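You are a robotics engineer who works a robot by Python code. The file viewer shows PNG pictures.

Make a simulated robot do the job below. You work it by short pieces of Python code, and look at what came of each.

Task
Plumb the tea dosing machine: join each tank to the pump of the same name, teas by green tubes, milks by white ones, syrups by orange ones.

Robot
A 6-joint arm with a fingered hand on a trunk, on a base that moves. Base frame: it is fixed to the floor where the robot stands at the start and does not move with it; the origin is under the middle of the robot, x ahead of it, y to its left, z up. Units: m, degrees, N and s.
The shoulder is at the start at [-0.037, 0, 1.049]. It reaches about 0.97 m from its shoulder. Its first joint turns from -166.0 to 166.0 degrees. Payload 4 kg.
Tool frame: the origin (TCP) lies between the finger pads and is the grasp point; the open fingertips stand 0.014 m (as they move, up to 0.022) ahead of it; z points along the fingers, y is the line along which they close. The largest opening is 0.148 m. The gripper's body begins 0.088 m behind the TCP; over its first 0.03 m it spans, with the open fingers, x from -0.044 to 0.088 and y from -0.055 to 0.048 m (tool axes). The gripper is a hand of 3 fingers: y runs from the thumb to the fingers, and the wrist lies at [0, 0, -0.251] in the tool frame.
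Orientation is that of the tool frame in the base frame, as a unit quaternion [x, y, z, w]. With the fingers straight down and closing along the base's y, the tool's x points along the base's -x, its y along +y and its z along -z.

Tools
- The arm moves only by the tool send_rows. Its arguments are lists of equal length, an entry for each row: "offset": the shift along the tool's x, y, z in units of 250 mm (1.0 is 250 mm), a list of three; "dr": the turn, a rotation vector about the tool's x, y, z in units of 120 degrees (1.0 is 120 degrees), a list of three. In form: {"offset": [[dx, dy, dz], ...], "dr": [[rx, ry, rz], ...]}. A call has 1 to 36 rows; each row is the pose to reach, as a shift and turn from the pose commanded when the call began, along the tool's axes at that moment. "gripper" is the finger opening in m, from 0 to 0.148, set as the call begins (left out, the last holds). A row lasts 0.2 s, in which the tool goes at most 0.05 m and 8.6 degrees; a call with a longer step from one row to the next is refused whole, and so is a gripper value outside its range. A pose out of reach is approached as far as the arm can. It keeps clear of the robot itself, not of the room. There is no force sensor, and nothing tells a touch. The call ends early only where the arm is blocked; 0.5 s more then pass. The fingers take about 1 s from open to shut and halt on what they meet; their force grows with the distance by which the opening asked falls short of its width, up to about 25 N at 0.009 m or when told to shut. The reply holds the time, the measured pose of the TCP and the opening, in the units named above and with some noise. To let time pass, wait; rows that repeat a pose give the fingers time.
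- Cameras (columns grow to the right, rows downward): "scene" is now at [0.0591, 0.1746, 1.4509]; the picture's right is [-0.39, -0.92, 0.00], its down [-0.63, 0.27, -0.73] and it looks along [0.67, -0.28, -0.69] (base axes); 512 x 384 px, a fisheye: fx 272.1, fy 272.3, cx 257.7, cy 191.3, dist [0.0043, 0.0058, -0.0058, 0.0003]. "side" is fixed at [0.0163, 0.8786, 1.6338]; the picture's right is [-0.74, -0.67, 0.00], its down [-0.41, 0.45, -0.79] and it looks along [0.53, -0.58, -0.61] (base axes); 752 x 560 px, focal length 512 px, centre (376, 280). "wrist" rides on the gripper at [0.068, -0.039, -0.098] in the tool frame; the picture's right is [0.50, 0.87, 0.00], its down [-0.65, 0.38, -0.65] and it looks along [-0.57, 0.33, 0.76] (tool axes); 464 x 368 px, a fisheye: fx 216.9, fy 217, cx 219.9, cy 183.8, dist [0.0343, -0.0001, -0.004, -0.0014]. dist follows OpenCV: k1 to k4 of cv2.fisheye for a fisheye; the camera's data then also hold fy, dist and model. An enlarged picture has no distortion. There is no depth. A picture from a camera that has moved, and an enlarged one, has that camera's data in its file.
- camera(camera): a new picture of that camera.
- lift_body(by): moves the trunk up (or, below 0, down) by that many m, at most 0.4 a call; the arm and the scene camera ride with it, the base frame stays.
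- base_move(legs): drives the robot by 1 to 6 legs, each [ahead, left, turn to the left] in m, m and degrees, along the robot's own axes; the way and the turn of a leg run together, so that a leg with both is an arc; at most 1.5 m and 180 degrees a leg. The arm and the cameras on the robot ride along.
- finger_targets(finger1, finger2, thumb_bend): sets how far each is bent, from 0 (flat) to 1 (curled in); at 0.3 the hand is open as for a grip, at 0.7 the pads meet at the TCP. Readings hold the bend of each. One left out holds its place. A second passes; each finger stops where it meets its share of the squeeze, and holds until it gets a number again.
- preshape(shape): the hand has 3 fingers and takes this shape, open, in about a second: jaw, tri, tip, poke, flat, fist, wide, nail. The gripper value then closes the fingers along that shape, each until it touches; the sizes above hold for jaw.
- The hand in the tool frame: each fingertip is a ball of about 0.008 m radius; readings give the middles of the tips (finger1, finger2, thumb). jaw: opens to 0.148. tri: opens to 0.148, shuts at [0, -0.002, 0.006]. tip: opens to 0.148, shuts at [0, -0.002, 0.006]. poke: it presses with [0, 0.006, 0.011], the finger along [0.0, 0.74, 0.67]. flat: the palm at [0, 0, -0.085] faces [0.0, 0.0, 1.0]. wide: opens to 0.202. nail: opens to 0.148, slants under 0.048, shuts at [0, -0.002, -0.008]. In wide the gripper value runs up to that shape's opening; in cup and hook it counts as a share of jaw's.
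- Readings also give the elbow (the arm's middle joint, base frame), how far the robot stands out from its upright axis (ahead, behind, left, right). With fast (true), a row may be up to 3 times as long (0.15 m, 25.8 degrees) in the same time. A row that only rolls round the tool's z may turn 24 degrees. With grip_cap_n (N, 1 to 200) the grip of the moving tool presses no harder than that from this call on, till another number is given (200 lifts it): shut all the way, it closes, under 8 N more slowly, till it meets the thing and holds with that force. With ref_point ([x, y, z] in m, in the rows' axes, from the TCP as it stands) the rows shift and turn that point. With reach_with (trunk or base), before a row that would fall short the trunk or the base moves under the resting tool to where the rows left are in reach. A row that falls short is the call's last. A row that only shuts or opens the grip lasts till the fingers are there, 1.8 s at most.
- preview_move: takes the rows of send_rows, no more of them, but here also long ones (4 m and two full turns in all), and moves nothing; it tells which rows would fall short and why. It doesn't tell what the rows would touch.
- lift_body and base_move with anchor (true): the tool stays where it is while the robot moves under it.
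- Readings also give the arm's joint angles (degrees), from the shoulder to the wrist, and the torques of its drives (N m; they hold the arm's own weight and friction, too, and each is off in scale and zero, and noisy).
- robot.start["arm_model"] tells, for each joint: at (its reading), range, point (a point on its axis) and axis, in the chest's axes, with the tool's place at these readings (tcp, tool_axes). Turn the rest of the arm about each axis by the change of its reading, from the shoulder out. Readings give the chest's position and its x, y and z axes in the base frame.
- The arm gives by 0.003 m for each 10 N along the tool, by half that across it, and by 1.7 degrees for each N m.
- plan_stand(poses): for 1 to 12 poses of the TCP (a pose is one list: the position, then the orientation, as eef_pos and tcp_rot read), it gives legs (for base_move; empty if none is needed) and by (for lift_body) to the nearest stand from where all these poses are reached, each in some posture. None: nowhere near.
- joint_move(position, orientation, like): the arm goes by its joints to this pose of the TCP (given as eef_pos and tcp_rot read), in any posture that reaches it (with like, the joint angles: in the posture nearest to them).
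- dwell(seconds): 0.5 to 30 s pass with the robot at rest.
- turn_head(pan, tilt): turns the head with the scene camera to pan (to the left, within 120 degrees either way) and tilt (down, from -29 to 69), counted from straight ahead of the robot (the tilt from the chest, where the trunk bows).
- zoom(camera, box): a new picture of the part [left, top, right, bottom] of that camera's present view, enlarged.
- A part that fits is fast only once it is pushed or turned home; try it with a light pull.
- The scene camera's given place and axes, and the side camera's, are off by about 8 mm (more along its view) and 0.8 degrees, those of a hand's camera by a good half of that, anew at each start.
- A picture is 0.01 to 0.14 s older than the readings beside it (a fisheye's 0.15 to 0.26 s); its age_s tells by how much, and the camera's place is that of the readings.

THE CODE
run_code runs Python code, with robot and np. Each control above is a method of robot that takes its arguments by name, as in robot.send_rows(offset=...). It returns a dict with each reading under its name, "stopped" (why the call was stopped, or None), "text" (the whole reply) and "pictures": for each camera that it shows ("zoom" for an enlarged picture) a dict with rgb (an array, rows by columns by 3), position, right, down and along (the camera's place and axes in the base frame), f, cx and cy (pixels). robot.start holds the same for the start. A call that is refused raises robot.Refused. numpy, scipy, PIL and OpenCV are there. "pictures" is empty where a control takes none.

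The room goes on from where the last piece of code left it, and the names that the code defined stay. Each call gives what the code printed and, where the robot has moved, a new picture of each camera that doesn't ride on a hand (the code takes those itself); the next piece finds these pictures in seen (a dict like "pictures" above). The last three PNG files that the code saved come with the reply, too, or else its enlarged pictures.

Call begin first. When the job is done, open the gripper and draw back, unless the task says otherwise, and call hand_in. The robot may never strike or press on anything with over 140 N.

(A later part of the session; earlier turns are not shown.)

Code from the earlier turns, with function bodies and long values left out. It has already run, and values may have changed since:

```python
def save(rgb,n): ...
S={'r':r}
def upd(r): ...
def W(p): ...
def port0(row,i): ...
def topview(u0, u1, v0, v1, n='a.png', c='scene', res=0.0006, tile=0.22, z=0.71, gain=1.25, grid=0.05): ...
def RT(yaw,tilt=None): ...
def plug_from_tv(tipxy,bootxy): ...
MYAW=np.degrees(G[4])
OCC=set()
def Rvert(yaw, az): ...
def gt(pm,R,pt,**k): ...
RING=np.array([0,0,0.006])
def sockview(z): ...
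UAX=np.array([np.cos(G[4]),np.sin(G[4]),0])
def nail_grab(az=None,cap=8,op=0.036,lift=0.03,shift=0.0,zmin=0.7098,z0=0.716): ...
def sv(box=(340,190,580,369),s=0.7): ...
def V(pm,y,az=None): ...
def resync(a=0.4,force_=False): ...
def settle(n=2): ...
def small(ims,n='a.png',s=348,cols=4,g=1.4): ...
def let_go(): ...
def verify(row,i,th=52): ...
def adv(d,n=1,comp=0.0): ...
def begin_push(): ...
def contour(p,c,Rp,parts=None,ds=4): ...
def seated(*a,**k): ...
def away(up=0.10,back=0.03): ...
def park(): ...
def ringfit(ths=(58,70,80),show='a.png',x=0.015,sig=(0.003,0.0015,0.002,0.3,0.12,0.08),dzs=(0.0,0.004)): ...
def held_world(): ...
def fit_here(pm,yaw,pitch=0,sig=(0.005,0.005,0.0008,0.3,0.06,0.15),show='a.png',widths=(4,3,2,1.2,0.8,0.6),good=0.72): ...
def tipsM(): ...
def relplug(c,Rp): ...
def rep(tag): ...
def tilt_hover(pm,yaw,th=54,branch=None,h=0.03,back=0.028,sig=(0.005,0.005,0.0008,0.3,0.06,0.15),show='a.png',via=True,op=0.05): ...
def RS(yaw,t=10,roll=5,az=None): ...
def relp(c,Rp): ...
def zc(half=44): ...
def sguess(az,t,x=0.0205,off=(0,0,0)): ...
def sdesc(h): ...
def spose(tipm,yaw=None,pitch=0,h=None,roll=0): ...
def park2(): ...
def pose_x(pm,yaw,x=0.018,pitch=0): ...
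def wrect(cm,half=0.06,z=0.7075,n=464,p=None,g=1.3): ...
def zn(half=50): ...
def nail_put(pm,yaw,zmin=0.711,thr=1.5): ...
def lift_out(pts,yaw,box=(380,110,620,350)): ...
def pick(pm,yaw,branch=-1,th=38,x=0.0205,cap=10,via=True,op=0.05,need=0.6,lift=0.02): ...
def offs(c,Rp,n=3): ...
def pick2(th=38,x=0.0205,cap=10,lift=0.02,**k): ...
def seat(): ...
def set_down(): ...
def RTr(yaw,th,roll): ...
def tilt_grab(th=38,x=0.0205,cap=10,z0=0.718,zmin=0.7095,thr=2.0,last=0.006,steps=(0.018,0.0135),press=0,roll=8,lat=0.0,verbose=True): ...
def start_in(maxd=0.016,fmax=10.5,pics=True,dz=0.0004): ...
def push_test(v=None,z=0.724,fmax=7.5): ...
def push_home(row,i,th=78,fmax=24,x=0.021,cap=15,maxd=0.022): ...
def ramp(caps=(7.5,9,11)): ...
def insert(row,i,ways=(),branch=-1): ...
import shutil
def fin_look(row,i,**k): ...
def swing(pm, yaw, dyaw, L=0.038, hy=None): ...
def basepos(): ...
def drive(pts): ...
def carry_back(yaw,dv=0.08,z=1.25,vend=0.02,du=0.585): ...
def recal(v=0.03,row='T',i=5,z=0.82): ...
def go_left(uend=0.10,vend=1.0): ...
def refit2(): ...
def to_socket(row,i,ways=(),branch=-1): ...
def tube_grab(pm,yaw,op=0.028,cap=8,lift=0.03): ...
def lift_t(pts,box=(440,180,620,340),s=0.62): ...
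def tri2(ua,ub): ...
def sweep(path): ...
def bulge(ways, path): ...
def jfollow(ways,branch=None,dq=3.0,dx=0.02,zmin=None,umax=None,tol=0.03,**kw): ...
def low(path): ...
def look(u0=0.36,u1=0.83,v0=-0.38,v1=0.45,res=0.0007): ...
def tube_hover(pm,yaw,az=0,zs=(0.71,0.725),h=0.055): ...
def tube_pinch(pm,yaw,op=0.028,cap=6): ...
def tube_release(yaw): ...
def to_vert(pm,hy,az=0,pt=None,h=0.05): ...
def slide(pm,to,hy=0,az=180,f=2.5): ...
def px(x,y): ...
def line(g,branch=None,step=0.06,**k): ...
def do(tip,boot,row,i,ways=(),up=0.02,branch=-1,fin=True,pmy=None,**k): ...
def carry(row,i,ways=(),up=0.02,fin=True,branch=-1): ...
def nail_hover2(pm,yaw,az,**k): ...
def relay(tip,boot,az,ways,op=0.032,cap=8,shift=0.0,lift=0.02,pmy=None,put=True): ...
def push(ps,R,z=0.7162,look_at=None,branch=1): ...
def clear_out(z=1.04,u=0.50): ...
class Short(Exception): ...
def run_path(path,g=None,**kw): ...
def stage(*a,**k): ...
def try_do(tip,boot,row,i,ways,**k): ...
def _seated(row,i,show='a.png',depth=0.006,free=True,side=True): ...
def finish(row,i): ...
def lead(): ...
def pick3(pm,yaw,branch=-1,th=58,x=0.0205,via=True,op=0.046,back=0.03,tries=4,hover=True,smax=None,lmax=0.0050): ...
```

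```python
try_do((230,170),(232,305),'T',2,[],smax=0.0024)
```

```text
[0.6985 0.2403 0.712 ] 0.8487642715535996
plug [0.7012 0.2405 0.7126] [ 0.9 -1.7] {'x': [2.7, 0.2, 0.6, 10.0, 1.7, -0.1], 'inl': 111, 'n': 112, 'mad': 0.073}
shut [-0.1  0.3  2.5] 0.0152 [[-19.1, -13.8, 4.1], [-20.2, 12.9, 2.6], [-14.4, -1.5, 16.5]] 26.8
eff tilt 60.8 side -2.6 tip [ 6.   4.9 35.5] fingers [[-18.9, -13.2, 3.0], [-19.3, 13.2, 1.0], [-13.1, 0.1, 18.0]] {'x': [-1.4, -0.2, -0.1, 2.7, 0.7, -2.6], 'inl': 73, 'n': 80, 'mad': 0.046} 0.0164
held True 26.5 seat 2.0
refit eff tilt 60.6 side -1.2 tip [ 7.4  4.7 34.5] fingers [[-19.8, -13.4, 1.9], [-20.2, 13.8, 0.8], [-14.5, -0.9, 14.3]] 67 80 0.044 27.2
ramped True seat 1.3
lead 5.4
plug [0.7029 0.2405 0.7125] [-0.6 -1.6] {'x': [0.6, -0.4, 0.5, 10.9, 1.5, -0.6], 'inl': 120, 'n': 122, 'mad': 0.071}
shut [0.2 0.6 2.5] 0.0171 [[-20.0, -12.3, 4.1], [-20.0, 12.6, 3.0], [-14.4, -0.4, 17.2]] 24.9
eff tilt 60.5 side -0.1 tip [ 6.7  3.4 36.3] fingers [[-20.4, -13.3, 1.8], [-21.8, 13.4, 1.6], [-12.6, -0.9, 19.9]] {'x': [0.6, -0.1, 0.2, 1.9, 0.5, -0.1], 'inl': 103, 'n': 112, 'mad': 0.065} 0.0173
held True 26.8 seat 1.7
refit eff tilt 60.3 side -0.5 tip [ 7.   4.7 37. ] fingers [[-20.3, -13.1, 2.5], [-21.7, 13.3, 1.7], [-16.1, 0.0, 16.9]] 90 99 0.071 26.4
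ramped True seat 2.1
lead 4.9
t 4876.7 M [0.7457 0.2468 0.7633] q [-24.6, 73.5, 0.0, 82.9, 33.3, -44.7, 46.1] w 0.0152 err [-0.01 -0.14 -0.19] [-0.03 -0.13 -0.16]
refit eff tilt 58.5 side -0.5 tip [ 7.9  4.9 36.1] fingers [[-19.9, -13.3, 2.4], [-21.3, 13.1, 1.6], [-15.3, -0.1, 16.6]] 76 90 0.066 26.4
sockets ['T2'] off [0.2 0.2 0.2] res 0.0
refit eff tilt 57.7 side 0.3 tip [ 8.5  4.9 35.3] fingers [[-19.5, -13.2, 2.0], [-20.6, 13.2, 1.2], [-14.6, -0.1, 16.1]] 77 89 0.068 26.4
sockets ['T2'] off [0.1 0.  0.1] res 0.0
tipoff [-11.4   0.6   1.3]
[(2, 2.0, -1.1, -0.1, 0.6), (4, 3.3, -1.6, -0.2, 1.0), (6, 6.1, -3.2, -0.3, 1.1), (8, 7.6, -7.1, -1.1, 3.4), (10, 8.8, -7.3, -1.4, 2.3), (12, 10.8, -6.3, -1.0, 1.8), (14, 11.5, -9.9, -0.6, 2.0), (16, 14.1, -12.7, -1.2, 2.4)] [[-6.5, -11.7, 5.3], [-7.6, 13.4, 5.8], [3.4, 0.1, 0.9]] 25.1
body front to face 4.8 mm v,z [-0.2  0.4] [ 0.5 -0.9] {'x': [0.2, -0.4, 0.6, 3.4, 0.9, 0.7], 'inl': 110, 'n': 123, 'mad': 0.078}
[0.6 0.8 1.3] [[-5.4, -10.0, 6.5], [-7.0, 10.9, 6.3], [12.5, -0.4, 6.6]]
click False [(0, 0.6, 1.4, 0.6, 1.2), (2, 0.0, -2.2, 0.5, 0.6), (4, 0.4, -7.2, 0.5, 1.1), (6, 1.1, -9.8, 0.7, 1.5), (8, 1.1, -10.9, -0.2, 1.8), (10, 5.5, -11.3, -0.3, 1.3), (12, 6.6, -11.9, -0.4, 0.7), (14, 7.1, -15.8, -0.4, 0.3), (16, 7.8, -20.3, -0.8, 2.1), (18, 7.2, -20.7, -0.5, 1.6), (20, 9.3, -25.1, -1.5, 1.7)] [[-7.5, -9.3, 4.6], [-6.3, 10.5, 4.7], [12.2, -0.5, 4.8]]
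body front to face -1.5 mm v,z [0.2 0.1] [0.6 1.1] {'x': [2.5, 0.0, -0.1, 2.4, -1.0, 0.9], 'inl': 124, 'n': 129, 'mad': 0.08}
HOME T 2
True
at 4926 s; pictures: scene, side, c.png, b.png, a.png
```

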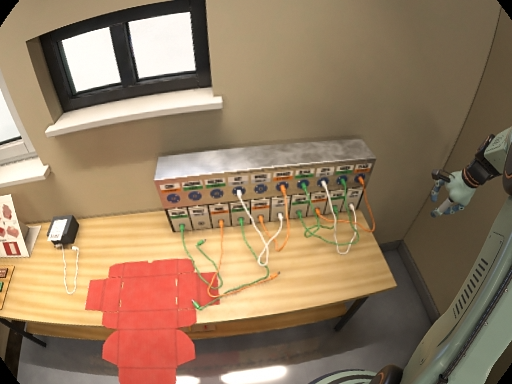

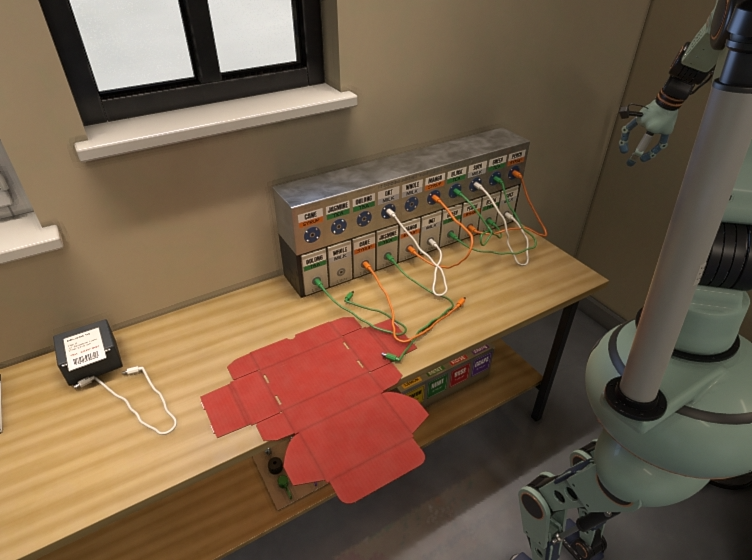

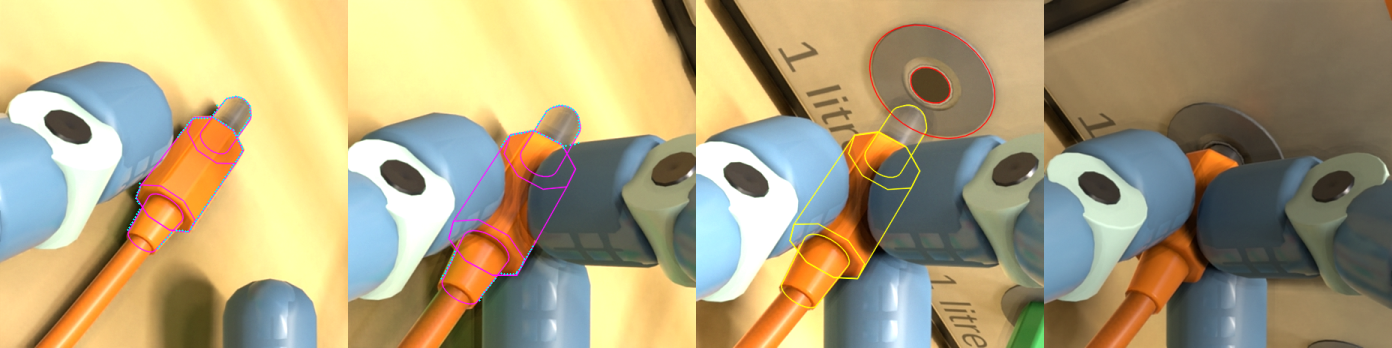

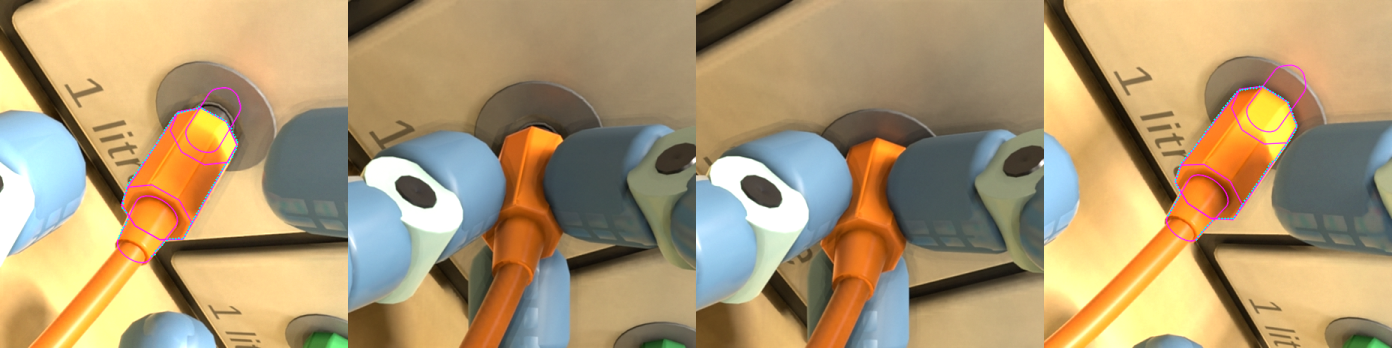

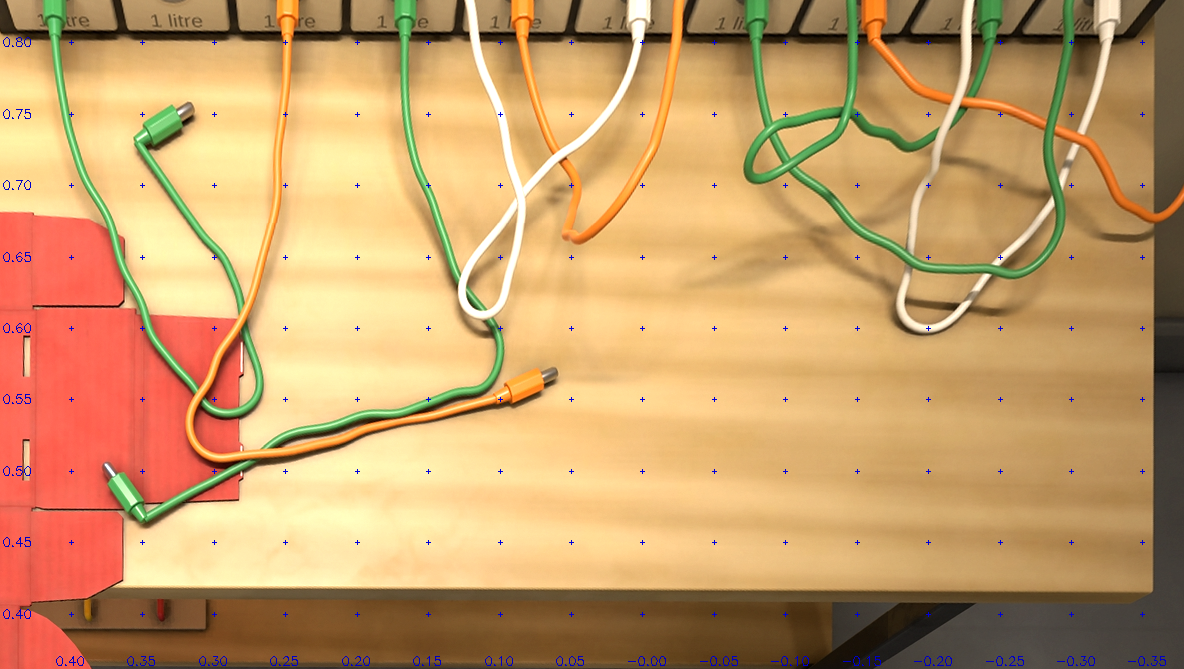

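```python
go_left(uend=0.10,vend=0.97);b,_=basepos()
jfollow([V((b[0]+0.30,b[1]-0.42,1.10),-20,0)],1,dq=3.8,dx=0.035);settle();topview(0.40,0.95,0.65,1.15,res=0.0007);
```

```text
base (array([0.0992, 0.9697]), -16.2)
at 4947 s; pictures: scene, side, a.png
```

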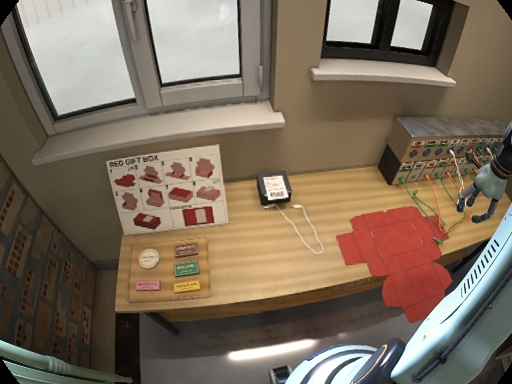

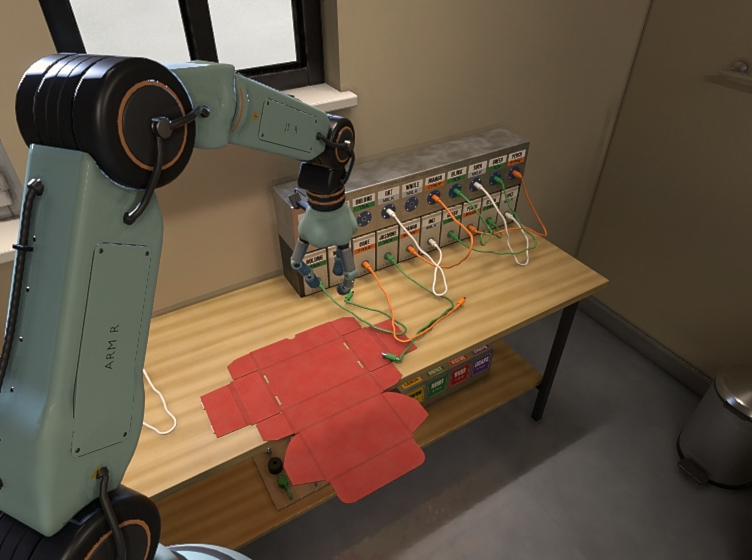

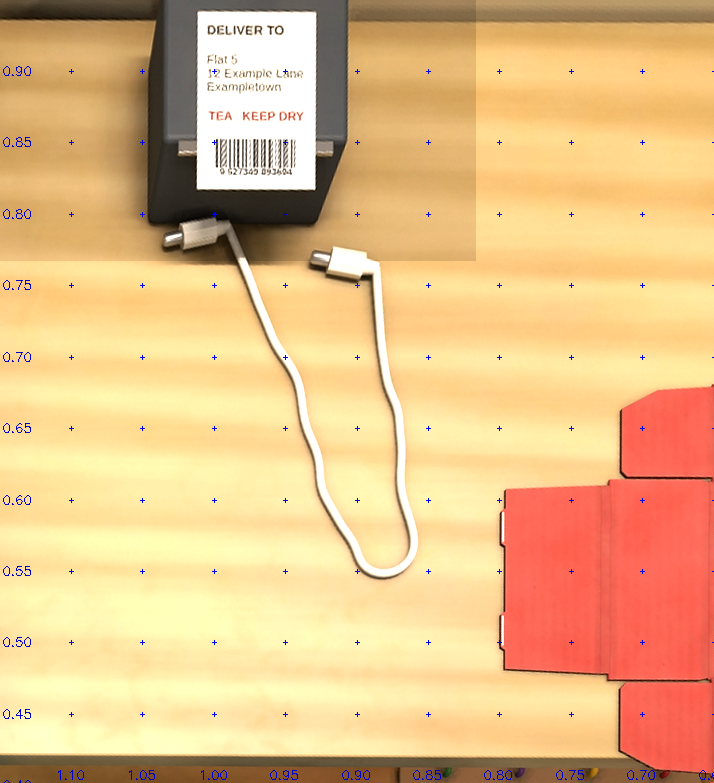

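```python
push([(0.615,0.897),(0.572,0.884),(0.475,0.905)],Rvert(0,0));clear_out();b,_=basepos()
jfollow([V((b[0]+0.30,b[1]-0.42,1.10),-20,0)],1,dq=3.8,dx=0.035,tol=1);settle();topview(0.40,0.95,0.65,1.15,res=0.0007);
```

```text
at 4976 s; pictures: scene, side, a.png
```

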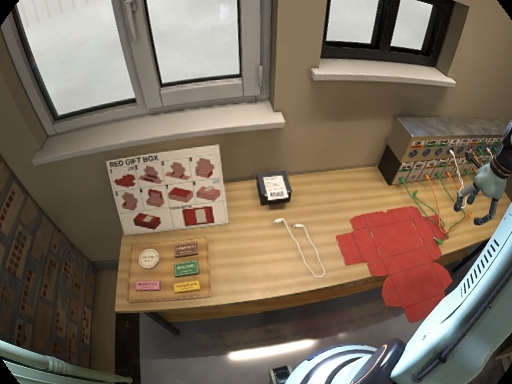

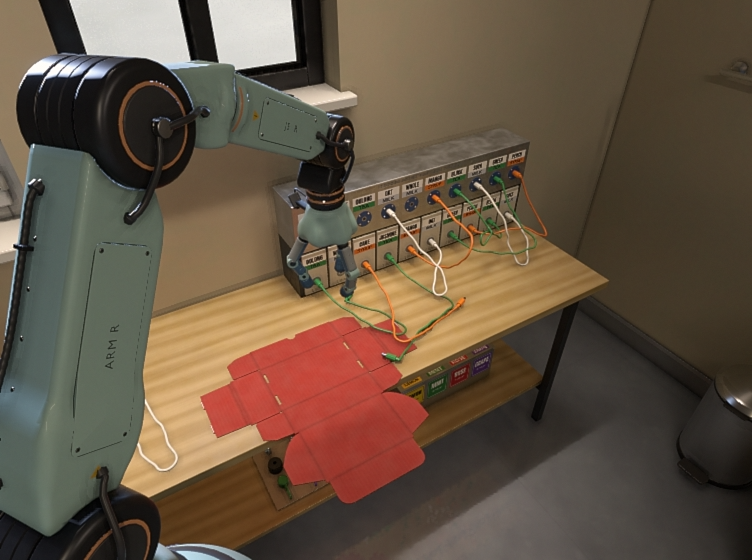

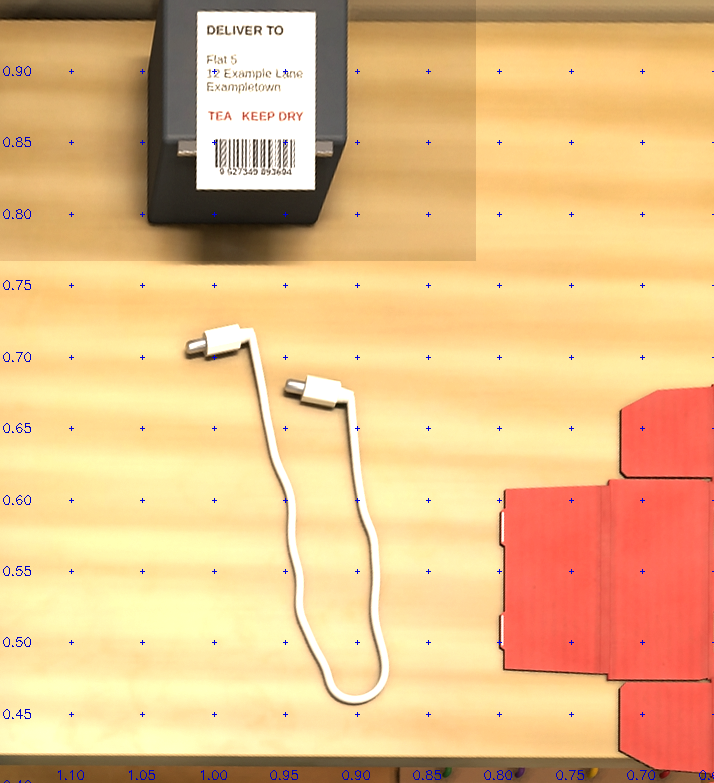

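```python
pm,yaw=plug_from_tv((186,349),(252,333));print(pm,yaw);nail_hover2(pm,yaw,0,show=None);ims=list(S['ims'])
if S['info']['inl']>90:
    w=nail_grab(op=0.032,lift=0.02);ims+=S['ims'];small(ims,'b.png',g=1.1)
    if w>0.008: lift_out([(0.68,0.985,0.82,80),(0.63,0.96,0.98,50),(0.62,0.94,1.14,20),(0.62,0.92,1.30,0)],0,box=(20,200,280,460))
else: small(ims)
```

```text
[0.7124 0.9923 0.712 ] 103.62699485989155
plug [0.7113 0.9954 0.711 ] [101.1  -2.1] {'x': [1.1, 0.4, -0.9, -3.7, 2.2, -2.4], 'inl': 139, 'n': 168, 'mad': 0.052}
[(0.7128, 1.3), (0.712, 2.2)] width 0.0187 0.0173 [[-7.0, -13.7, -8.3], [-9.2, 16.2, -9.2], [14.0, -0.3, -8.7]]
0.0163 0.0163 0.0165 0.0161
at 5022 s; pictures: scene, side, b.png, a.png
```

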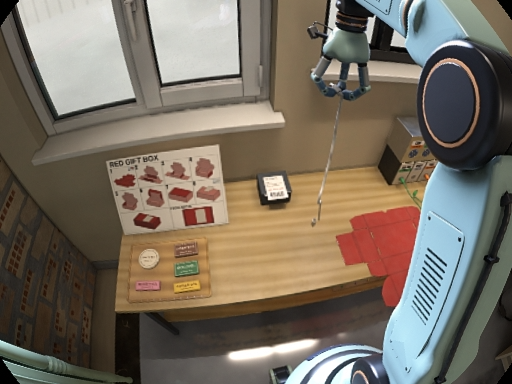

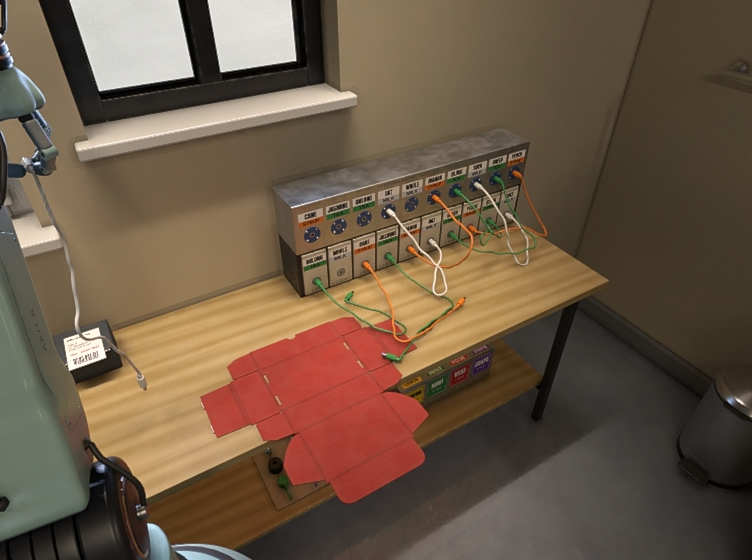

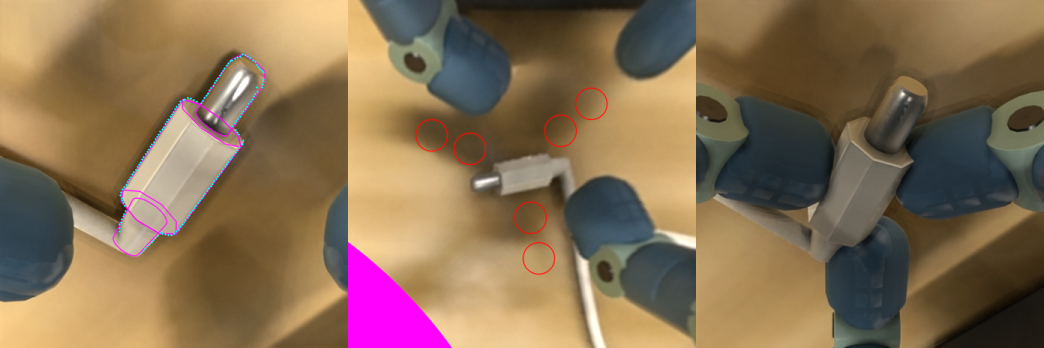

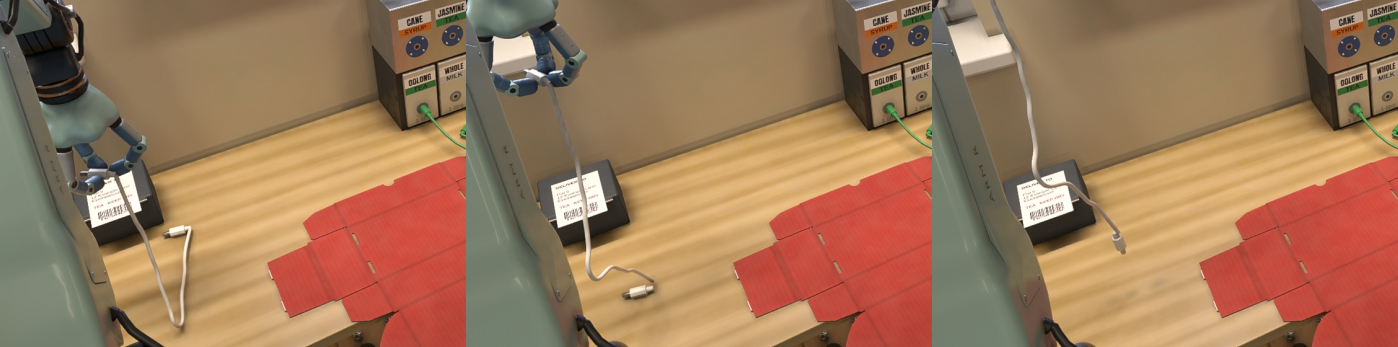

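```python
carry_back(0,dv=0.15,z=1.30,du=0.46)
upd(robot.turn_head(pan=-10,tilt=45));print(S['r']['width'])
```

```text
base (array([-0.0704,  0.0219]), -16.8)
0.0154
base (array([0.065 , 0.0211]), -16.6)
t 5047.3 M [0.5236 0.1622 1.2919] q [-18.2, 11.8, 0.0, 74.1, -1.6, 89.4, 108.4] w 0.0154 err [0. 0. 0.] [0. 0. 0.]
0.0154
at 5048 s; pictures: scene, side
```

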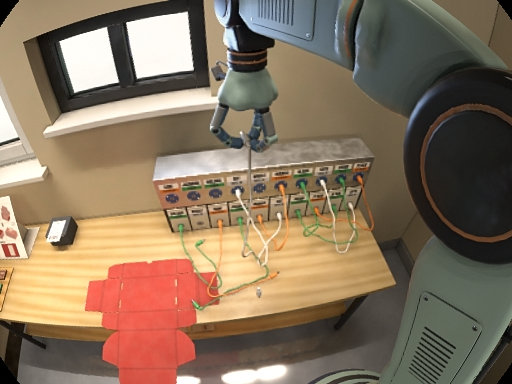

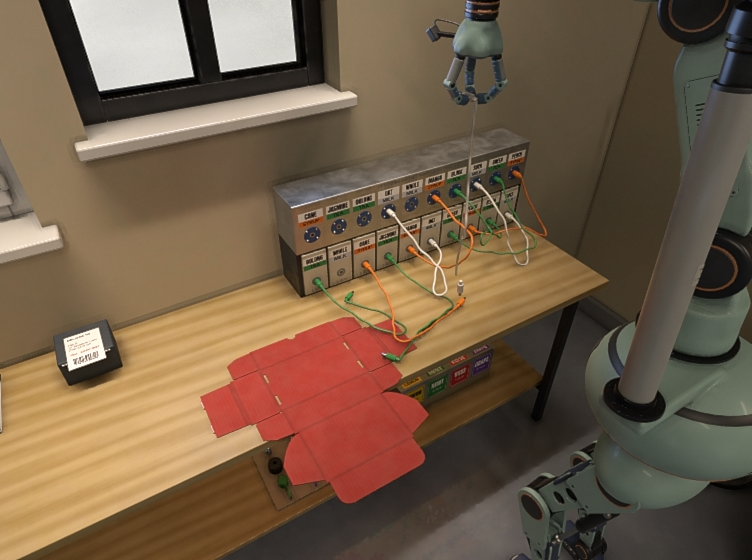

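```python
lift_out([(0.525,0.0,1.28,0),(0.525,0.0,1.19,0),(0.52,0.06,1.12,0),(0.52,0.15,1.04,0)],0,box=(350,170,580,400))
```

```text
0.0153 0.0153 0.0153 0.0153
at 5066 s; pictures: scene, side, a.png
```

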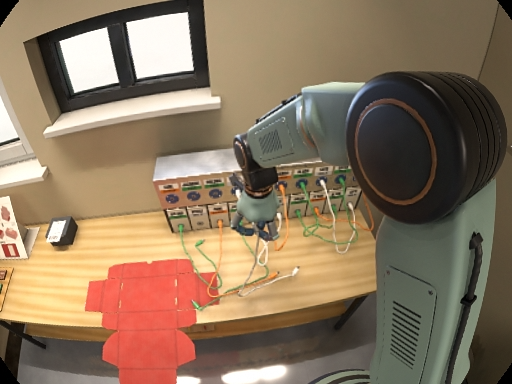

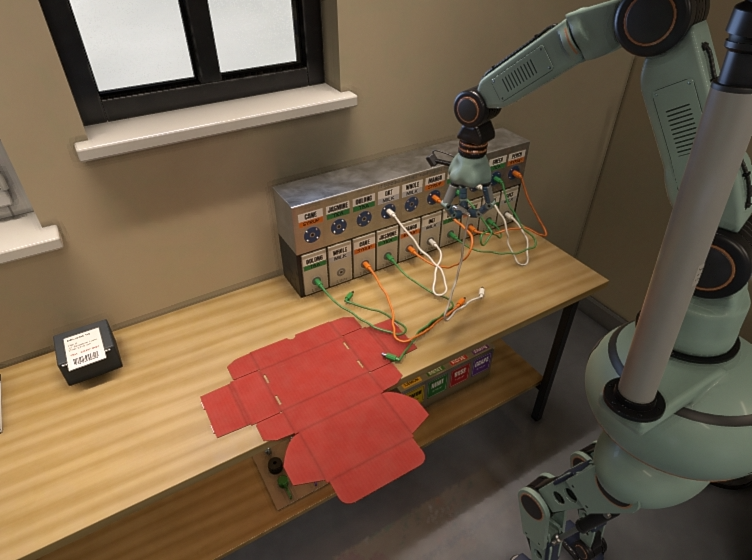

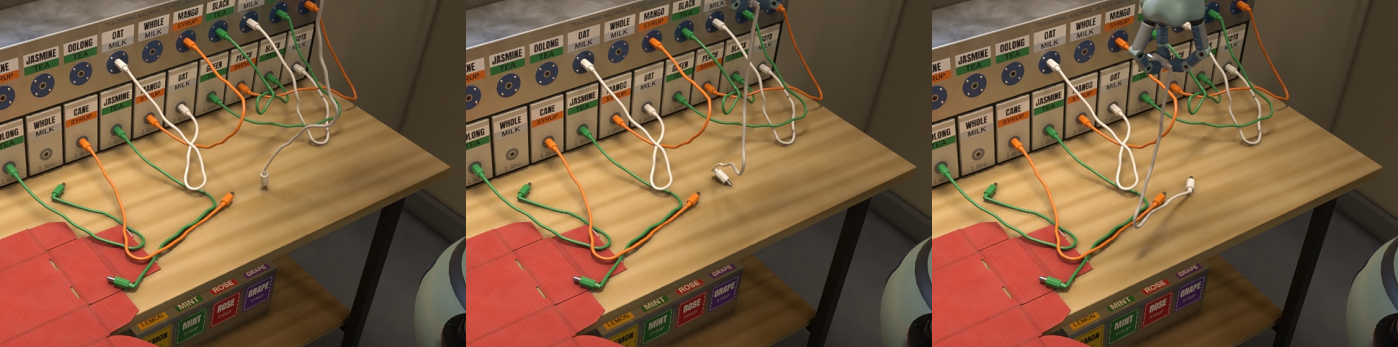

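```python
lift_out([(0.575,0.205,0.96,5),(0.645,0.212,0.85,8),(0.695,0.208,0.76,8)],0,box=(340,220,530,390));shutil.copy('a.png','b.png')
save(nail_put((0.695,0.208),8),'a.png')
```

```text
0.0154 0.0154 0.0154 put at 0.7115000000000004
at 5093 s; pictures: scene, side, b.png, a.png
```

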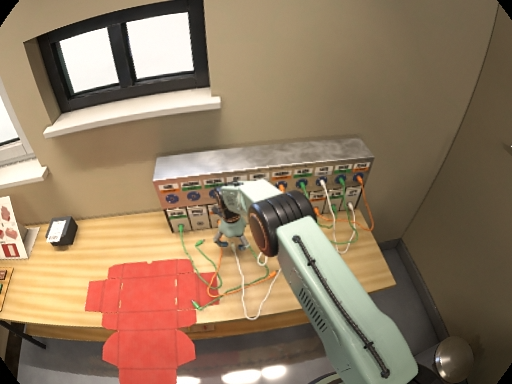

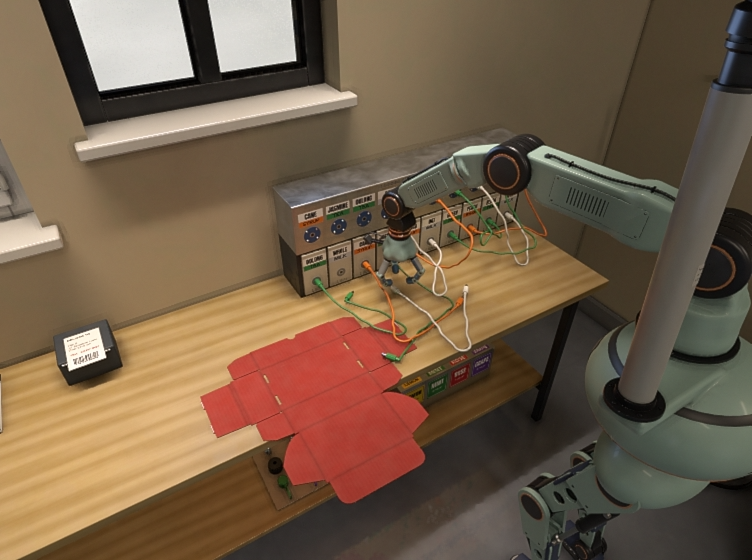

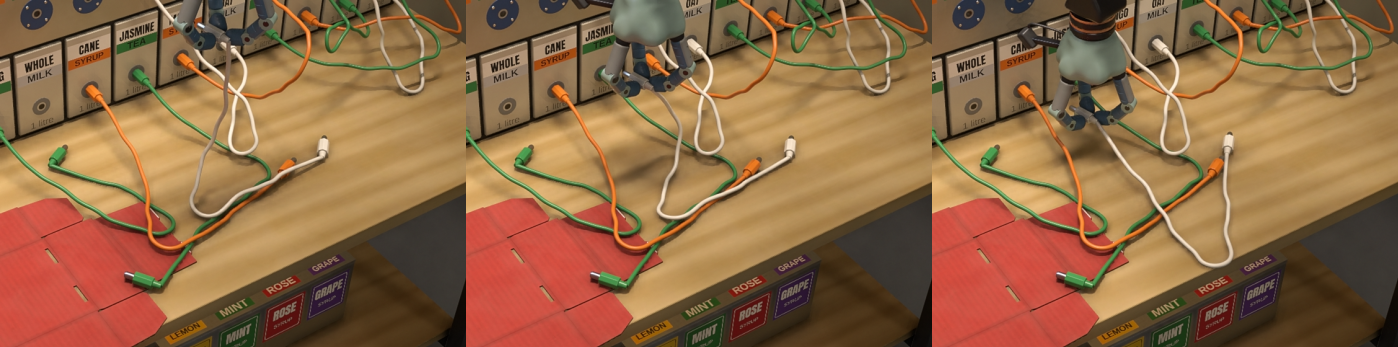

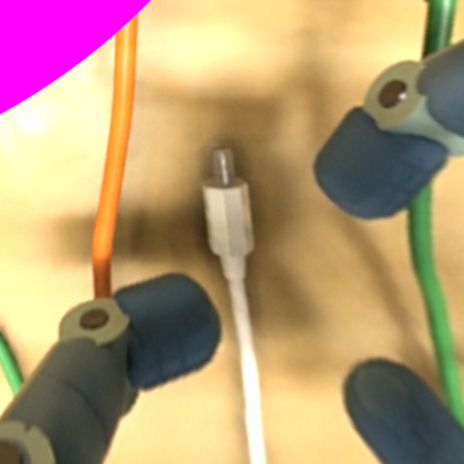

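```python
import time
r=try_do((222,148),(235,280),'T',1,[(0.68,0.25,0.79,0),(0.71,0.325,0.78,0)],smax=0.0024)
print(r)
```

```text
[0.6971 0.2088 0.712 ] 5.624628041445872
plug [0.6987 0.209  0.7133] [ 5.3 -1.8] {'x': [1.6, -0.0, 1.3, -1.7, 1.8, -0.3], 'inl': 104, 'n': 115, 'mad': 0.087}
shut [-0.   0.3  1.7] 0.0165 [[-20.8, -14.6, 1.2], [-22.0, 11.4, 1.0], [-17.3, -2.2, 14.7]] 26.0
eff tilt 59.2 side -1.4 tip [ 7.7  6.2 38.9] fingers [[-23.7, -13.0, 2.8], [-24.2, 13.1, 2.5], [-19.2, 1.2, 16.2]] {'x': [3.5, -0.3, -0.5, 2.3, -0.8, -1.4], 'inl': 70, 'n': 87, 'mad': 0.068} 0.0162
held True 26.1 seat 2.6
refit eff tilt 62.5 side -0.9 tip [ 6.7  4.4 39.1] fingers [[-22.8, -12.4, 4.5], [-23.8, 12.4, 1.0], [-20.6, -0.5, 14.0]] 64 83 0.073 25.1
ramped True seat 2.7
lead 2.7
plug [0.7004 0.2088 0.7132] [ 4.3 -1.4] {'x': [-0.8, 0.1, 1.2, -1.3, 1.4, -0.4], 'inl': 104, 'n': 115, 'mad': 0.094}
shut [-0.1  0.7  2.4] 0.017 [[-20.1, -13.4, 2.4], [-21.4, 11.0, 1.1], [-16.2, -1.1, 15.7]] 24.5
eff tilt 57.7 side -0.8 tip [ 8.8  5.7 36.7] fingers [[-20.9, -13.3, 1.4], [-23.5, 13.5, 1.5], [-11.9, 0.9, 18.9]] {'x': [1.7, -0.2, 0.8, 4.0, -2.3, -0.7], 'inl': 83, 'n': 101, 'mad': 0.069} 0.017
held True 26.9 seat 1.5
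refit eff tilt 56.1 side -0.9 tip [10.   5.8 36. ] fingers [[-21.1, -13.4, 2.7], [-21.2, 13.0, 1.0], [-15.4, 0.2, 16.5]] 56 83 0.099 26.5
ramped True seat 1.9
lead 5.7
plug [0.7022 0.2092 0.7132] [ 3.8 -1. ] {'x': [0.2, 1.3, 1.2, -1.9, 1.0, 0.5], 'inl': 106, 'n': 117, 'mad': 0.077}
shut [-0.6  0.9  2.9] 0.0165 [[-18.4, -13.8, 1.2], [-19.6, 12.9, -0.6], [-14.3, -1.5, 14.3]] 26.8
eff tilt 57.8 side -1.9 tip [ 8.2  5.3 36.2] fingers [[-21.0, -14.4, 2.1], [-21.2, 13.3, 1.3], [-13.5, -0.2, 19.0]] {'x': [0.6, 0.3, 0.6, -3.3, -2.2, -2.0], 'inl': 82, 'n': 106, 'mad': 0.096} 0.0167
held True 27.7 seat 1.7
refit eff tilt 57.2 side -1.2 tip [ 9.   6.  36.3] fingers [[-22.0, -13.2, 2.4], [-21.4, 13.0, 1.0], [-16.3, 0.7, 16.2]] 62 80 0.049 26.2
ramped True seat 1.7
lead 5.3
t 5194.3 M [0.7462 0.3242 0.763 ] q [-30.9, 75.3, 0.0, 73.7, 46.1, -37.3, 35.3] w 0.0146 err [ 0.08 -0.27 -0.05] [ 0.17 -0.1   0.27]
refit eff tilt 51.0 side 2.7 tip [13.1  6.  34.1] fingers [[-22.1, -12.2, 2.9], [-20.7, 13.3, 0.7], [-14.9, 0.6, 15.3]] 68 92 0.124 25.6
sockets ['T1'] off [ 0.3  0.8 -0.3] res 0.0
refit eff tilt 50.2 side 3.0 tip [13.4  5.9 33.9] fingers [[-21.7, -12.7, 2.0], [-20.6, 13.3, 0.8], [-14.7, 0.6, 15.3]] 76 100 0.098 26.0
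sockets ['T1'] off [-0.1  0.2 -0.3] res 0.0
tipoff [-10.5   0.3   0.8]
[(2, 2.1, 0.6, -0.1, -0.7), (4, 5.3, -1.4, -0.5, 1.2), (6, 6.4, 0.3, 0.1, -0.5), (8, 9.1, -2.8, -0.5, 1.5), (10, 9.2, -2.6, -0.0, 1.2), (12, 11.1, -5.1, -0.3, 3.1), (14, 12.6, -4.8, 0.1, 1.1), (16, 13.4, -7.4, -0.5, 1.9), (18, 14.0, -11.1, -1.4, 3.2)] [[-7.1, -11.9, 5.0], [-7.3, 13.3, 4.5], [5.6, 0.3, 1.0]] 25.2
body front to face 5.1 mm v,z [1.1 0.7] [-0.7 -0.5] {'x': [-0.1, 1.4, 0.3, -25.3, 0.4, -0.5], 'inl': 111, 'n': 135, 'mad': 0.063}
[ 0.8 -1.   0.8] [[-5.9, -10.0, 6.3], [-6.6, 11.0, 4.6], [12.3, 1.2, 5.2]]
click True [(0, 0.2, 0.6, -1.1, 0.9), (2, 0.5, -1.5, -0.5, 0.4), (4, 2.5, -7.1, -1.2, 0.8), (6, 2.8, -9.5, -1.0, 0.9), (8, 4.4, -12.8, -1.7, 1.3), (10, 7.3, -10.3, -0.5, 1.1), (12, 7.8, -13.4, -0.2, -0.1), (14, 8.3, -16.4, -1.8, -0.3), (16, 8.6, -19.8, -0.7, 0.5)] [[-7.4, -9.6, 5.3], [-7.3, 11.3, 4.9], [12.1, 0.4, 3.9]]
body front to face 2.2 mm v,z [ 0.3 -0.2] [1.7 1.7] {'x': [-1.2, -0.4, -0.5, 11.7, -0.6, 2.5], 'inl': 69, 'n': 131, 'mad': 0.033}
NOT HOME T 1
False
None
at 5231 s; pictures: scene, side, c.png, a.png, b.png
```

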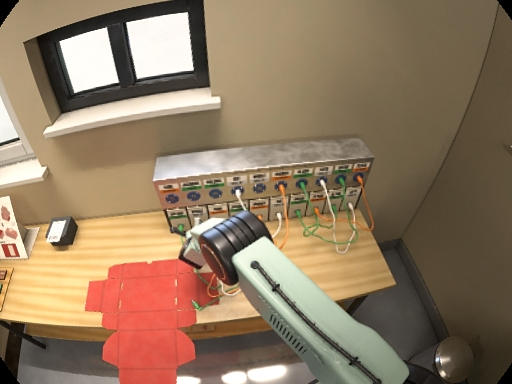

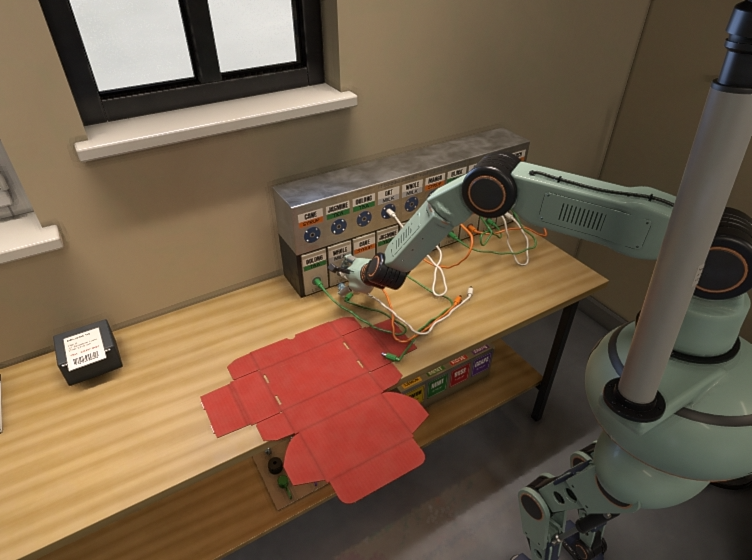

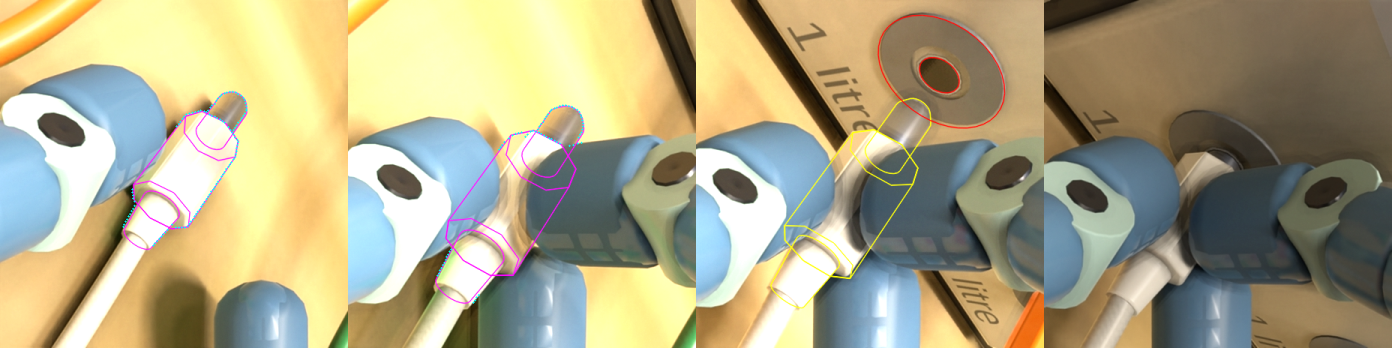

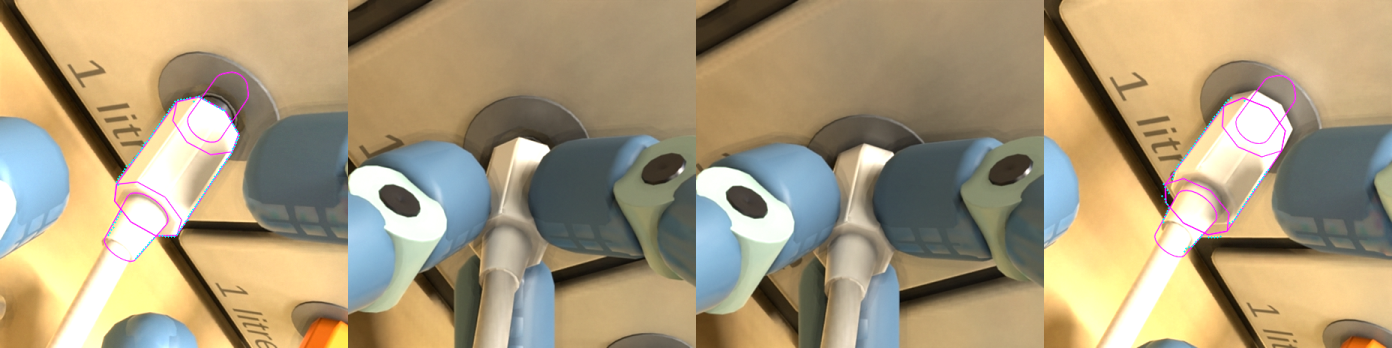

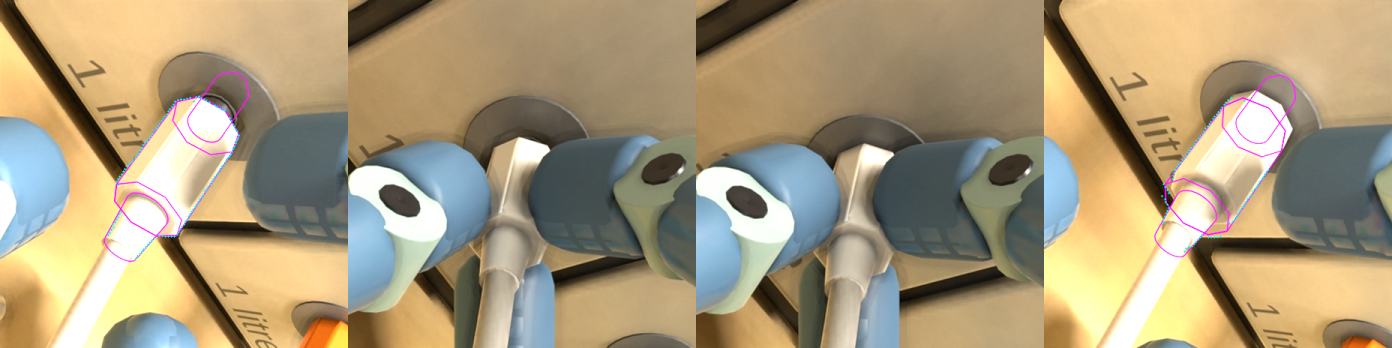

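```python
import inspect
c,Rq=verify('T',1,th=46);ims=list(S['ims']);print(S['sinl'],(W(port0('T',1))-c)@W(UAX))
small(ims,s=464,g=1)
```

```text
body front to face 1.5 mm v,z [ 0.3 -0.2] [-1.9 -4.3] {'x': [-0.5, 0.7, 0.8, -0.2, 4.3, -1.6], 'inl': 74, 'n': 113, 'mad': 0.096}
74 0.0015431531771499384
at 5233 s; pictures: scene, side, a.png
```

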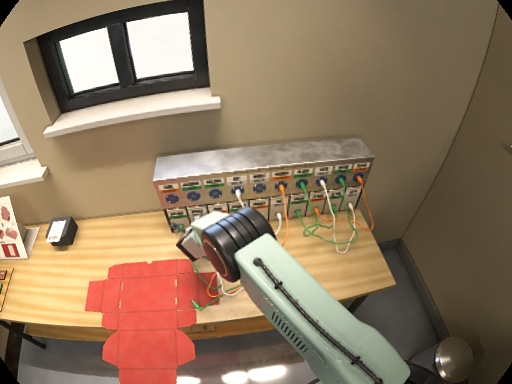

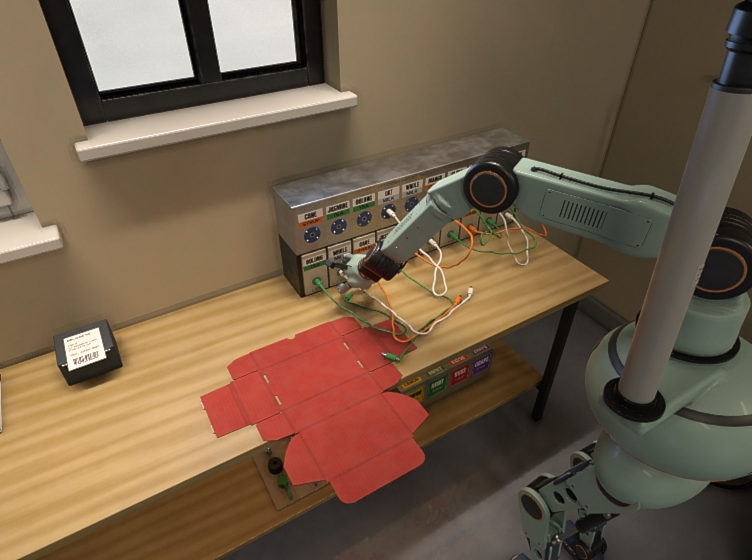

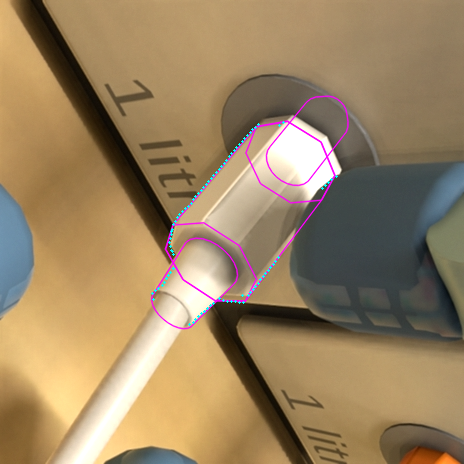

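```python
ims=[]
for th in (46,56):
    X=port0('T',1);R=RT(MYAW,th);gt(X-UAX*0.042+[0,0,0.006],R,RING,step=0.008,astep=3);settle(2)
    c,Rq=seated('T',1,None,depth=0.0,side=False);ims+=list(S['ims']);print(S['sinl'],(W(port0('T',1))-c)@W(UAX))
small(ims,s=464,g=1)
```

```text
body front to face 0.4 mm v,z [ 0.7 -0.4] [-1.2 -3.2] {'x': [-0.4, 1.0, 0.0, 19.0, 2.2, -2.5], 'inl': 79, 'n': 120, 'mad': 0.057}
79 0.0004457498661423114
body front to face 1.0 mm v,z [0.2 0.3] [2.4 2.8] {'x': [0.1, -0.6, -0.2, 4.4, -1.5, 3.6], 'inl': 74, 'n': 128, 'mad': 0.028}
74 0.0009752799086360462
at 5236 s; pictures: scene, side, a.png
```

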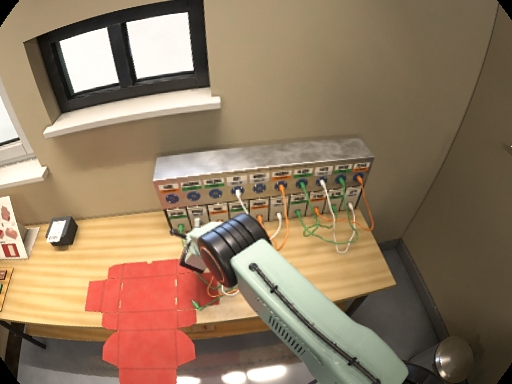

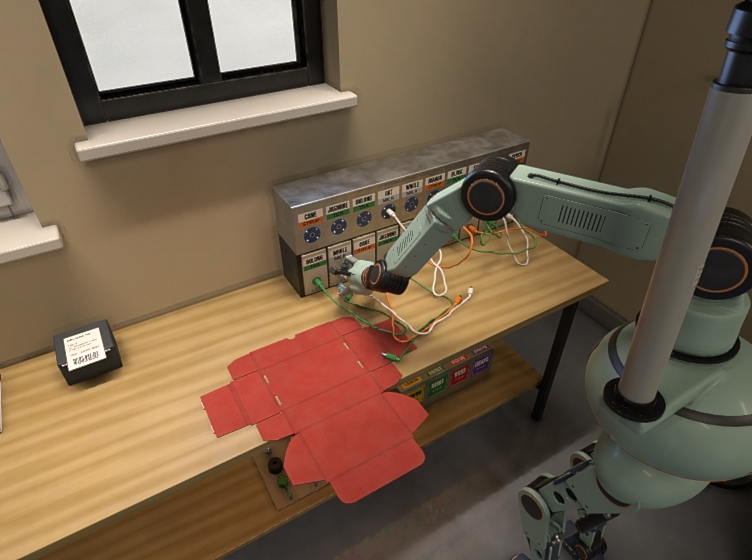

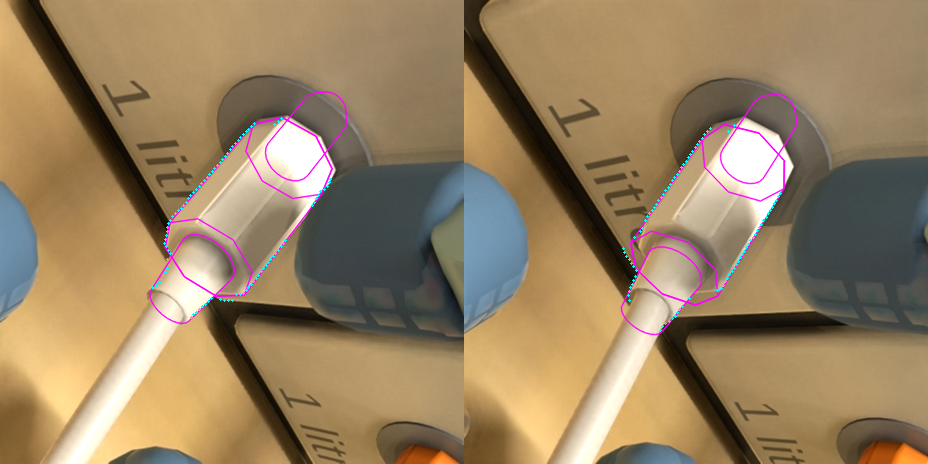

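```python
OCC.add(('T',1));away(0.10,0.07);look(0.38,0.83,-0.2,0.48,res=0.0006)
```

```text
short: [-64.4, 12.3, 0.0, 130.9, 89.1, -52.3, 17.5]
at 5249 s; pictures: scene, side, a.png
```

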